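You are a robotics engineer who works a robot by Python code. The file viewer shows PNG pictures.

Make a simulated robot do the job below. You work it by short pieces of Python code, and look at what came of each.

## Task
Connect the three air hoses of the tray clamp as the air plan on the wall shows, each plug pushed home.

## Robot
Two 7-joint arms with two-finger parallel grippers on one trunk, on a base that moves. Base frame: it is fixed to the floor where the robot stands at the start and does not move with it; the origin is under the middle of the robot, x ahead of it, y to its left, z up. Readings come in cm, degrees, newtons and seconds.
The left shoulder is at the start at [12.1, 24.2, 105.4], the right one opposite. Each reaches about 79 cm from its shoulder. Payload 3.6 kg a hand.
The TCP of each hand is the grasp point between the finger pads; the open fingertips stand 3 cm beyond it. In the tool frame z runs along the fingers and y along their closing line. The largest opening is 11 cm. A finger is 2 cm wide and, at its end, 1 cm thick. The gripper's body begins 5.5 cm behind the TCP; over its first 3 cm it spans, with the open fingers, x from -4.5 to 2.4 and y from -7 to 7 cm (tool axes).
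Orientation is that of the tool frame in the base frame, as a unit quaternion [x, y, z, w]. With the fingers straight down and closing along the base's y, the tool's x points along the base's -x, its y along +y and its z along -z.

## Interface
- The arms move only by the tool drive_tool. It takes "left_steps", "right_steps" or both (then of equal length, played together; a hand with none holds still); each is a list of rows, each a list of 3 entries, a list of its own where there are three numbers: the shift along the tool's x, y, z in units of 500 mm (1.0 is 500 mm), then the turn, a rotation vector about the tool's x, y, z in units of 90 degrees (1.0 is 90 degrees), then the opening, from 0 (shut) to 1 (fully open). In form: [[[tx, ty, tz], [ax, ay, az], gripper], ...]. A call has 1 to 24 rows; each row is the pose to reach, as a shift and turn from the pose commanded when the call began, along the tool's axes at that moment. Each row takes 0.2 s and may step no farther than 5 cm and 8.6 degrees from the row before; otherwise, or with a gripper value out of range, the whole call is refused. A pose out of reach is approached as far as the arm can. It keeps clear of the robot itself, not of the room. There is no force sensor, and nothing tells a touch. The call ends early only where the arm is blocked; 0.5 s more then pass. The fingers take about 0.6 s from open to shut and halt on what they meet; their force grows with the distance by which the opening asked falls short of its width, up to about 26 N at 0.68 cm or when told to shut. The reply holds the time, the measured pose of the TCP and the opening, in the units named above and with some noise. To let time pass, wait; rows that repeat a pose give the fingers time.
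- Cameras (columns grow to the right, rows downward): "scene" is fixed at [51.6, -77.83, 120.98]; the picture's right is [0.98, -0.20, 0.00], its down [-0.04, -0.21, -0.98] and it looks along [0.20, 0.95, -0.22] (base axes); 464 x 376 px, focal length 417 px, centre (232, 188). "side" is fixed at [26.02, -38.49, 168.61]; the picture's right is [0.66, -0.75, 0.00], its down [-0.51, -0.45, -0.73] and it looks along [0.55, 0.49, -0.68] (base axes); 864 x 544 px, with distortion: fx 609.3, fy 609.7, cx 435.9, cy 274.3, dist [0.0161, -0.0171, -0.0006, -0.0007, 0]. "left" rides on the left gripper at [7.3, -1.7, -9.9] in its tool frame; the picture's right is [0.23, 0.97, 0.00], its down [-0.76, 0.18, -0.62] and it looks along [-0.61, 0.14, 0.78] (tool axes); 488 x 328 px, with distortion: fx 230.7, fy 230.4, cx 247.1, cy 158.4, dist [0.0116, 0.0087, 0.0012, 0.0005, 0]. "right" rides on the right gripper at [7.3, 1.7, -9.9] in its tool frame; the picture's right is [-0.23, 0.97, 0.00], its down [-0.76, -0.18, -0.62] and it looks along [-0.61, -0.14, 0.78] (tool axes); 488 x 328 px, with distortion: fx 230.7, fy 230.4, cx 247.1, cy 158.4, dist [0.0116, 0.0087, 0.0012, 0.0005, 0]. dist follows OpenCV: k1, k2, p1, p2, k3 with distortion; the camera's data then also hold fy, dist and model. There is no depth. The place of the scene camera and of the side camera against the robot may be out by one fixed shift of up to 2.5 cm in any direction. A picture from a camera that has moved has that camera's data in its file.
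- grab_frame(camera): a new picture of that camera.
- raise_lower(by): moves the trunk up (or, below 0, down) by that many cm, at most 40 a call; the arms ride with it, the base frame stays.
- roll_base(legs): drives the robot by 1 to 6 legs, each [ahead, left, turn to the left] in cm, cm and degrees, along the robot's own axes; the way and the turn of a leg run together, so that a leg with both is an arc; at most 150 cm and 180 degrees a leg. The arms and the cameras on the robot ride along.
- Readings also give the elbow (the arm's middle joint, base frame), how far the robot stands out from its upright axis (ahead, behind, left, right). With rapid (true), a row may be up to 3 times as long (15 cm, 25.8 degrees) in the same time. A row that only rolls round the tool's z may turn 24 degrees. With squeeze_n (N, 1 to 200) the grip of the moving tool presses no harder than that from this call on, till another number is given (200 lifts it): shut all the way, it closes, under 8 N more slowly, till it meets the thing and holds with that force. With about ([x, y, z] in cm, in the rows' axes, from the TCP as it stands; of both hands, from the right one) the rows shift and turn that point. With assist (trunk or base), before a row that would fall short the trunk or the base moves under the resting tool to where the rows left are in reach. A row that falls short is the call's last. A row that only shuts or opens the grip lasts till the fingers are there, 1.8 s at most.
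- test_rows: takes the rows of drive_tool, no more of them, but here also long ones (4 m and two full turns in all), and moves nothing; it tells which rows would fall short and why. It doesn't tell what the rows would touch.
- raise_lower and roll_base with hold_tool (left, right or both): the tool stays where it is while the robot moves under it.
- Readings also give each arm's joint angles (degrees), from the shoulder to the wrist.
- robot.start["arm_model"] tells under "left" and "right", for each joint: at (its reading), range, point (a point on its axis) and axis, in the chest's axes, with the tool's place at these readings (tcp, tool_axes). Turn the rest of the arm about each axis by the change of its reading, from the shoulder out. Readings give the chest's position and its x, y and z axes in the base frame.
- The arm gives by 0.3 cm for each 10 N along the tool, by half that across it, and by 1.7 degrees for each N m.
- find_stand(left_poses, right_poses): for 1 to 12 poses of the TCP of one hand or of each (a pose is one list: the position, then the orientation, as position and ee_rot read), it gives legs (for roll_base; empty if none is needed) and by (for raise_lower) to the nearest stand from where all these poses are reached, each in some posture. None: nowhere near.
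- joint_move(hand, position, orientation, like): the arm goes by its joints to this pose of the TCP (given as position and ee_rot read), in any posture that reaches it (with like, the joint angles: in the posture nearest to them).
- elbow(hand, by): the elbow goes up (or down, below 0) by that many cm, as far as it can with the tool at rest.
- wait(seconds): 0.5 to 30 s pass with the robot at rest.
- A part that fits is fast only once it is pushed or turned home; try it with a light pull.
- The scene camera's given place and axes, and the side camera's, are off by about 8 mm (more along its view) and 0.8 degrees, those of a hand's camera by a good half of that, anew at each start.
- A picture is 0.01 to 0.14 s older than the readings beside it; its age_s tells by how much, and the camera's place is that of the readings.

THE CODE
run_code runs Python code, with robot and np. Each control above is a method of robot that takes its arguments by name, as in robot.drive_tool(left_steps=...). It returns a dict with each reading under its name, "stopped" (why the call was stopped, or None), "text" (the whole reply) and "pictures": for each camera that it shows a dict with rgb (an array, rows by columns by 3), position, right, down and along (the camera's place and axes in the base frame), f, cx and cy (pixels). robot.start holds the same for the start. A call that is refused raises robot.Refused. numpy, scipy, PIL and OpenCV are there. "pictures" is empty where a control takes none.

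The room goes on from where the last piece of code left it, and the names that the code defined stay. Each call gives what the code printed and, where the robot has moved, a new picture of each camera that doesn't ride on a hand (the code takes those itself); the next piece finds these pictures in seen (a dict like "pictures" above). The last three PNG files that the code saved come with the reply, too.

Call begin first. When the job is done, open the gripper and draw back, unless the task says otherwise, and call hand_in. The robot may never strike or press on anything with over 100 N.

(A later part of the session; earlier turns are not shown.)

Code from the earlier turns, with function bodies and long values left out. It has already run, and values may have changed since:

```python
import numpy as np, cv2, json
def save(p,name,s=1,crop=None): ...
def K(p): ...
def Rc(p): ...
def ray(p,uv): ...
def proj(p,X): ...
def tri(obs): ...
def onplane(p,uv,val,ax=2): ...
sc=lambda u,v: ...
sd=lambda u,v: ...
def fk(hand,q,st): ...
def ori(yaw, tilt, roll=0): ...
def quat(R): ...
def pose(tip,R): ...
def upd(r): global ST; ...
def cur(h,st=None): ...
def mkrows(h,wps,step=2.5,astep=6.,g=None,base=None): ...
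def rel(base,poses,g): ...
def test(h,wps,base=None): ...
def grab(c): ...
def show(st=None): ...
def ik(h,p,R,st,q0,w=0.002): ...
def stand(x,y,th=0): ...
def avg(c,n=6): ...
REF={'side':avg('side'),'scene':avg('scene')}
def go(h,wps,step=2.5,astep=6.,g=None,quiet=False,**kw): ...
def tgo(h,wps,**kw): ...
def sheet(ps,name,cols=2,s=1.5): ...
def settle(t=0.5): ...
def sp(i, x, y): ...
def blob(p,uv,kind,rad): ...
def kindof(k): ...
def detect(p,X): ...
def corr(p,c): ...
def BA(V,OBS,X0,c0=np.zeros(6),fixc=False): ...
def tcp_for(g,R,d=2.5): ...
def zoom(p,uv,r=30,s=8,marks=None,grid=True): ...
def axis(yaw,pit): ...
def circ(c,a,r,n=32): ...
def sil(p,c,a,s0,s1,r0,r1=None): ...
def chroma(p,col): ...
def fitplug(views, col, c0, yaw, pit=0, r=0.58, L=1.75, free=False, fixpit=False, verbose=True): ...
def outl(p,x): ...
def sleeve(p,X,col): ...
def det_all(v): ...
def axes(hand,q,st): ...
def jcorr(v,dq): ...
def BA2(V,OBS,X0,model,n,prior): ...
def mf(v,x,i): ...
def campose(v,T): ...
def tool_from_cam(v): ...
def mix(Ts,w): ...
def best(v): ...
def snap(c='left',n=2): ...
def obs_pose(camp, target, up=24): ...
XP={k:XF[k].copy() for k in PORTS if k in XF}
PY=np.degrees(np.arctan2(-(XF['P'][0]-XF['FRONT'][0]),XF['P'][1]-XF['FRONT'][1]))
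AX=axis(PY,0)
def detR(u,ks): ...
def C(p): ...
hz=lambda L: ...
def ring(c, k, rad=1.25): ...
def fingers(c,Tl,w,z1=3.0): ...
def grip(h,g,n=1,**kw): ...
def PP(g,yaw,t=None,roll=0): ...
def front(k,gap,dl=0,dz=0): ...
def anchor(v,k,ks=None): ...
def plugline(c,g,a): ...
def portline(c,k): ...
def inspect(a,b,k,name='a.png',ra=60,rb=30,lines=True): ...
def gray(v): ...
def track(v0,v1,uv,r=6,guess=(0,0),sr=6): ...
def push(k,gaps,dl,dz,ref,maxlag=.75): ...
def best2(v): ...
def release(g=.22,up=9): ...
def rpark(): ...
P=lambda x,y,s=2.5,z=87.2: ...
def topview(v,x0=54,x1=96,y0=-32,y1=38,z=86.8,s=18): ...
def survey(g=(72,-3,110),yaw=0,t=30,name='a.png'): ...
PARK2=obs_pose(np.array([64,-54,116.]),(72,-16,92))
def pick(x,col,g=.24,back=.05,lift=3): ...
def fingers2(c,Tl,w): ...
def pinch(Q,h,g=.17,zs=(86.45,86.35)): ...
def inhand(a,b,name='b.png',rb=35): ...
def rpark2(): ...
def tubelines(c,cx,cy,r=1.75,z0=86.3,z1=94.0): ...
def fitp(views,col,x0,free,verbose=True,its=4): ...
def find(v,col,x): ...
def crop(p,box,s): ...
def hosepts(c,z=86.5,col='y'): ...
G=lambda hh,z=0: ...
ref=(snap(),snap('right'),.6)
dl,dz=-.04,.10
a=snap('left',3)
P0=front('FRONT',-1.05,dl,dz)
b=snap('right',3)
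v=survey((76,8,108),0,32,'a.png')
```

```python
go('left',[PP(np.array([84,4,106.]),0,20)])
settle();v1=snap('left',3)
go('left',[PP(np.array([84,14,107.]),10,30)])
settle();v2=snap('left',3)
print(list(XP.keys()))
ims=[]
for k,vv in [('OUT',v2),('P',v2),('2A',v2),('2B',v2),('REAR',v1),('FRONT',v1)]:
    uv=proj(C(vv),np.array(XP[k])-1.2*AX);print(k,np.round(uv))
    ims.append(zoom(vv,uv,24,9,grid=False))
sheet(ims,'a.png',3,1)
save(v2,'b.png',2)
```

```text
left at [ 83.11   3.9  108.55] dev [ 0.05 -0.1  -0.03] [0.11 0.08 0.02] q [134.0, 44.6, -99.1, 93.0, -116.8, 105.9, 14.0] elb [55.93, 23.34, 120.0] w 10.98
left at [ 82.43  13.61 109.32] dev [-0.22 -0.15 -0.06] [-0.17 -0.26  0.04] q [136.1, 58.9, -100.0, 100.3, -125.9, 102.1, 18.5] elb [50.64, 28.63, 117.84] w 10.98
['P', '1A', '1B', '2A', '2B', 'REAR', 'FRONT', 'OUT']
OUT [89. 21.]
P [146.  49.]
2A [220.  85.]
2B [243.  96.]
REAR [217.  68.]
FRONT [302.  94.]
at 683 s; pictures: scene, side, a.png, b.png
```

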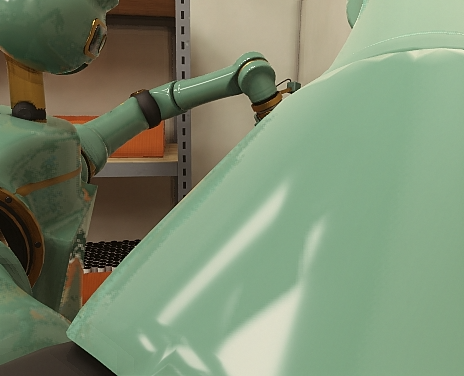

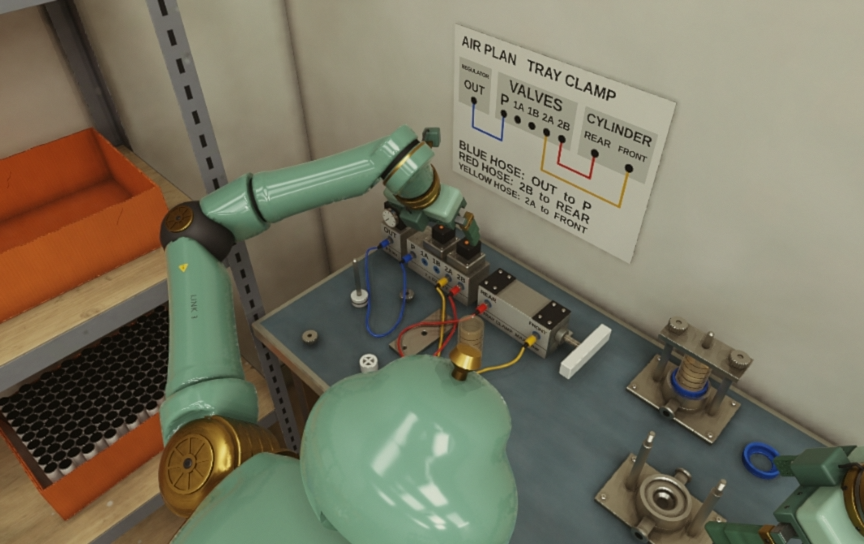

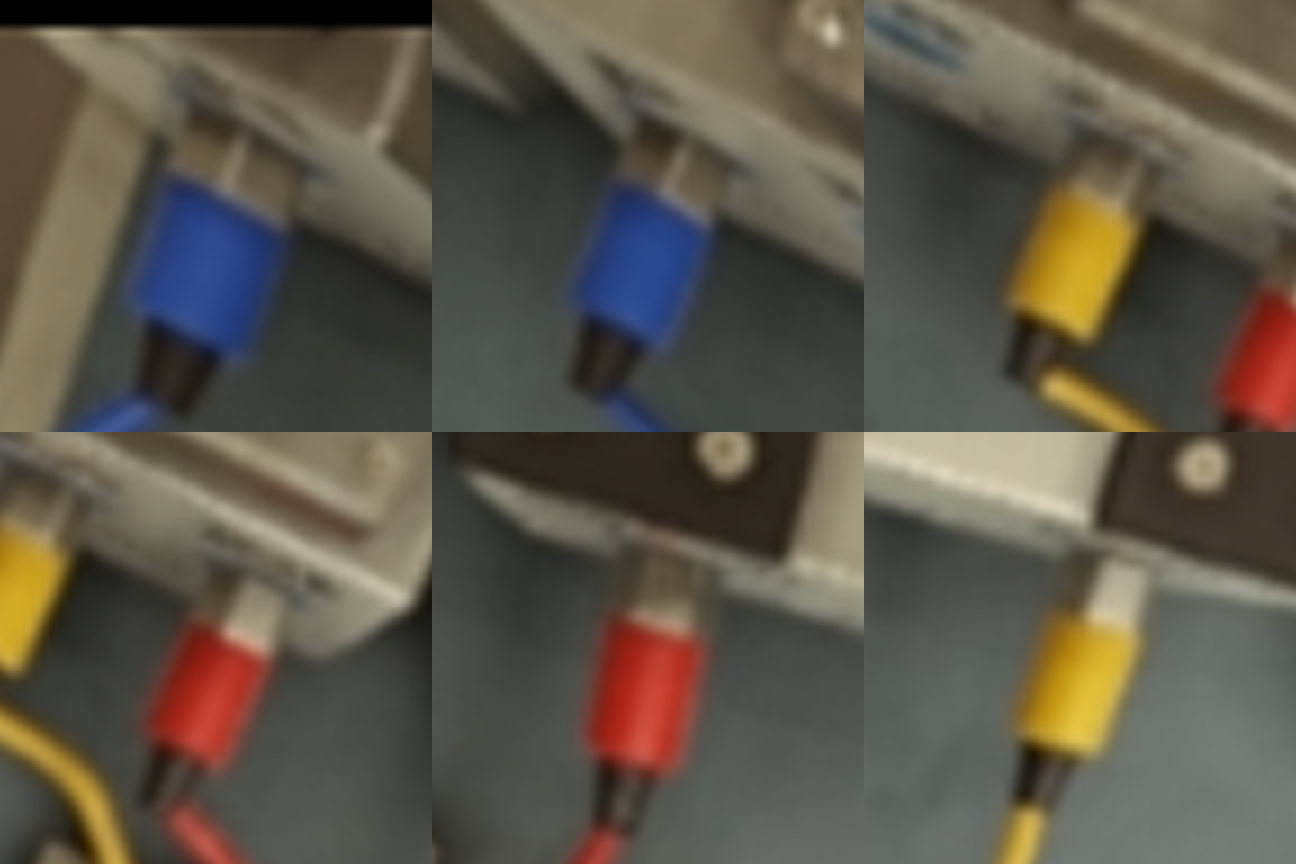

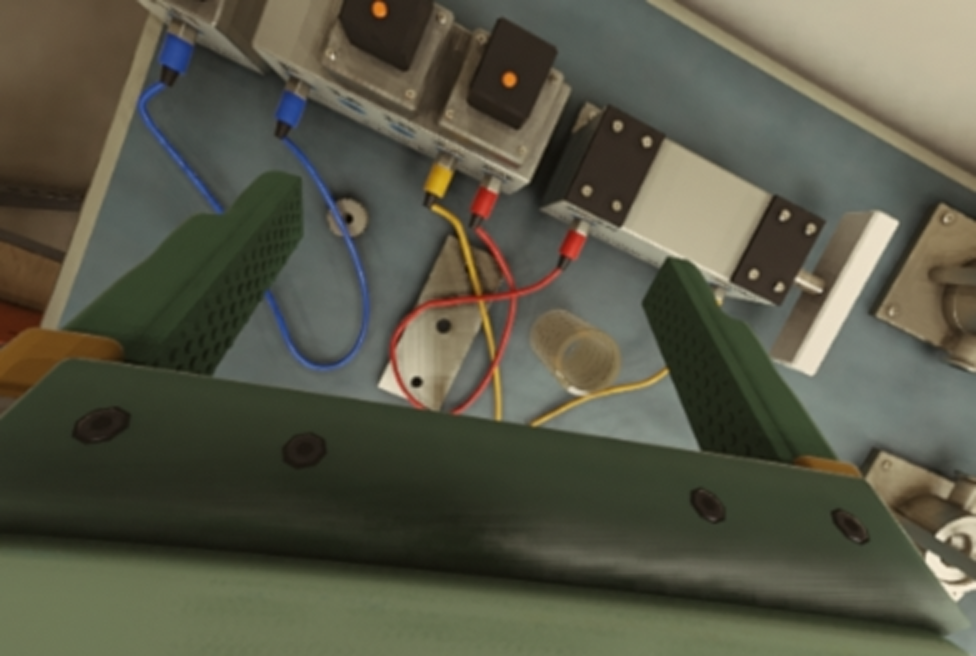

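```python
go('left',[PP(np.array([78,6,110.]),0,25),PP(np.array([70,3,110.]),0,20)],g=1)
r=robot.roll_base(legs=[[-20,0,0]]);print(r['stopped'])
r=robot.wait(seconds=8)
s=robot.grab_frame(camera='side')['pictures']['side']
ref_=REF['side'] if isinstance(REF['side'],dict) else {'rgb':REF['side']}
A=crop(ref_,(240,160,864,544),1.8);B=crop(s,(240,160,864,544),1.8)
A.save('a.png');B.save('b.png')
print(r['text'][:900])
```

```text
left at [ 68.89   2.92 112.82] dev [-0.17 -0.08  0.24] [ 0.45 -0.15  0.08] q [146.8, 55.3, -94.5, 119.3, -112.3, 118.3, 24.1] elb [49.42, 27.27, 121.64] w 10.98
None
t: 695.0
left_position: [48.35, 3.02, 112.66]
left_ee_rot: [0.985, 0.002, 0.175, -0.003]
left_grip_width: 10.98
left_joint angles: [146.8, 55.5, -94.5, 119.4, -112.3, 118.3, 24.0]
left_elbow: [29.02, 27.27, 121.64]
right_position: [47.81, -42.78, 111.63]
right_ee_rot: [-0.603, 0.741, 0.186, 0.229]
right_grip_width: 10.99
right_joint angles: [123.1, 66.6, -74.3, 114.9, 156.5, -101.0, 10.3]
right_elbow: [29.01, -72.49, 114.1]
trunk travel left (down, up): [-20.2, 56.1]
robot x, y, heading: [3.32, -21.13, 0.7]
stands out: [51.2, 30.6, 54.7, 58.7]
chest position: [12.37, -21.11, 108.87]
chest axes: [[0.9683, 0.0087, -0.2496], [-0.009, 1.0, 0.0], [0.2496, 0.0022, 0.9683]]
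at 695 s; pictures: scene, side, a.png, b.png
```

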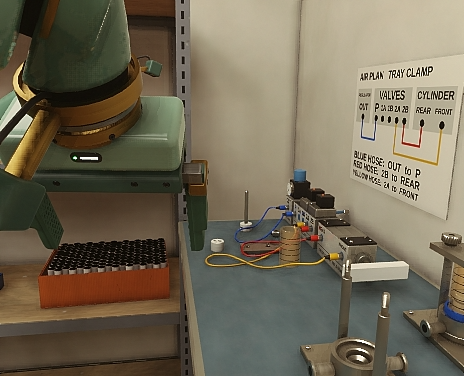

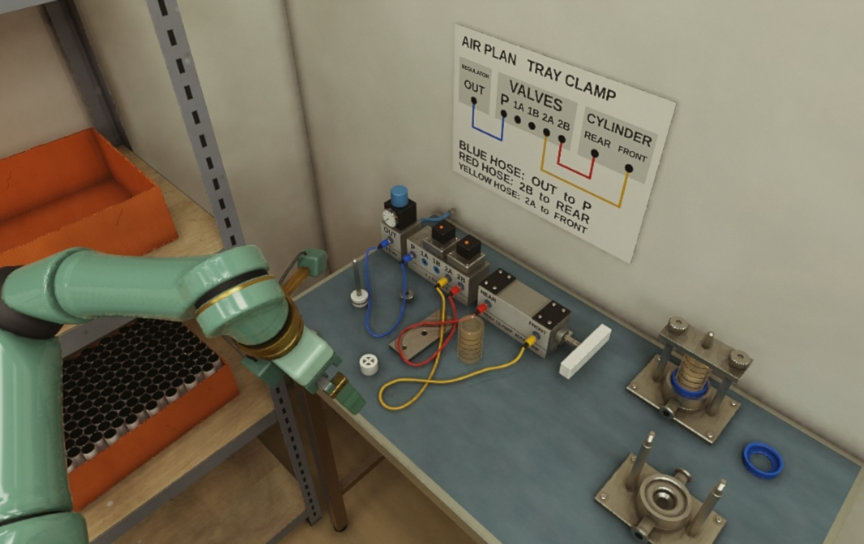

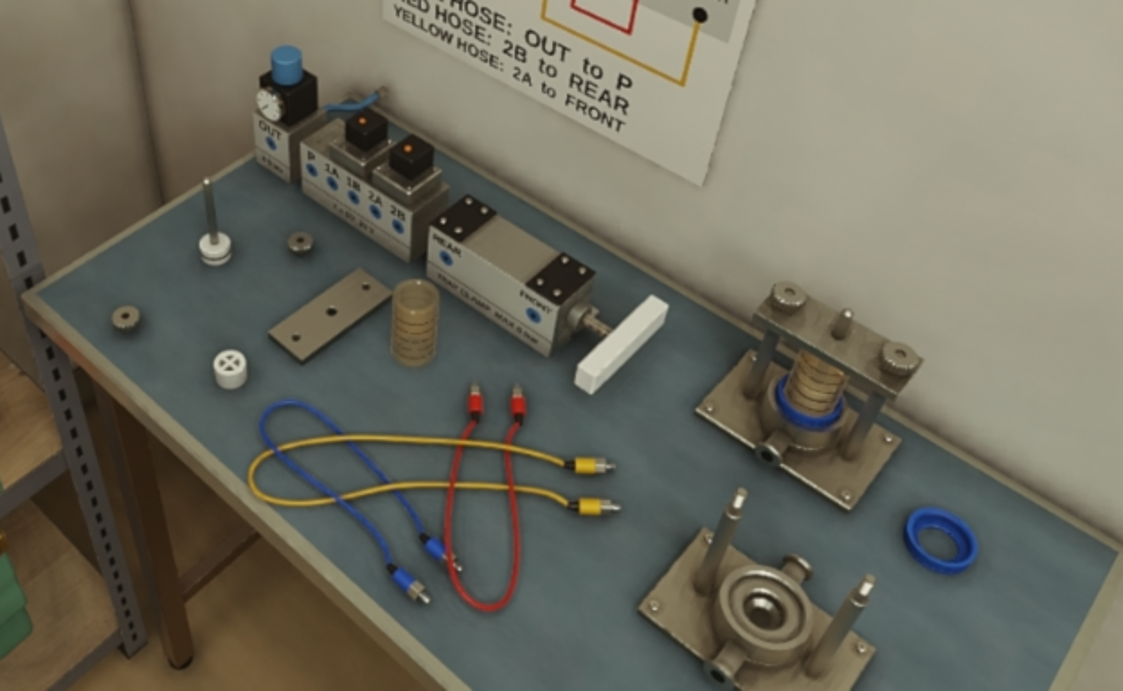

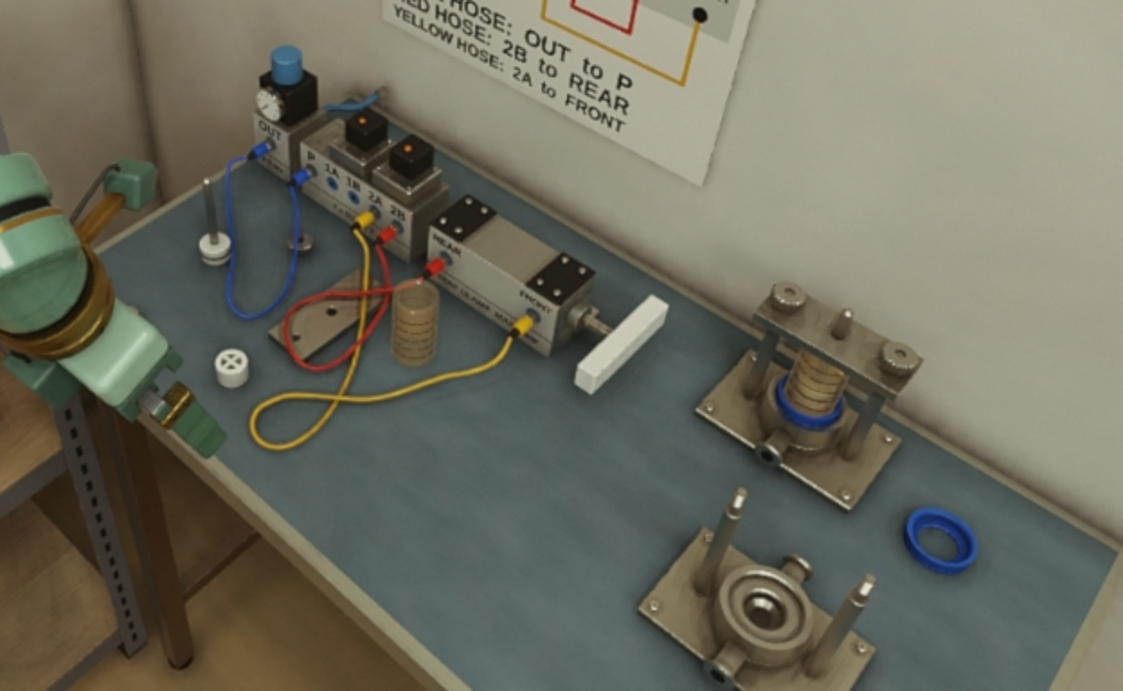

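Request:
hand_in()

```text
Handed in.
```

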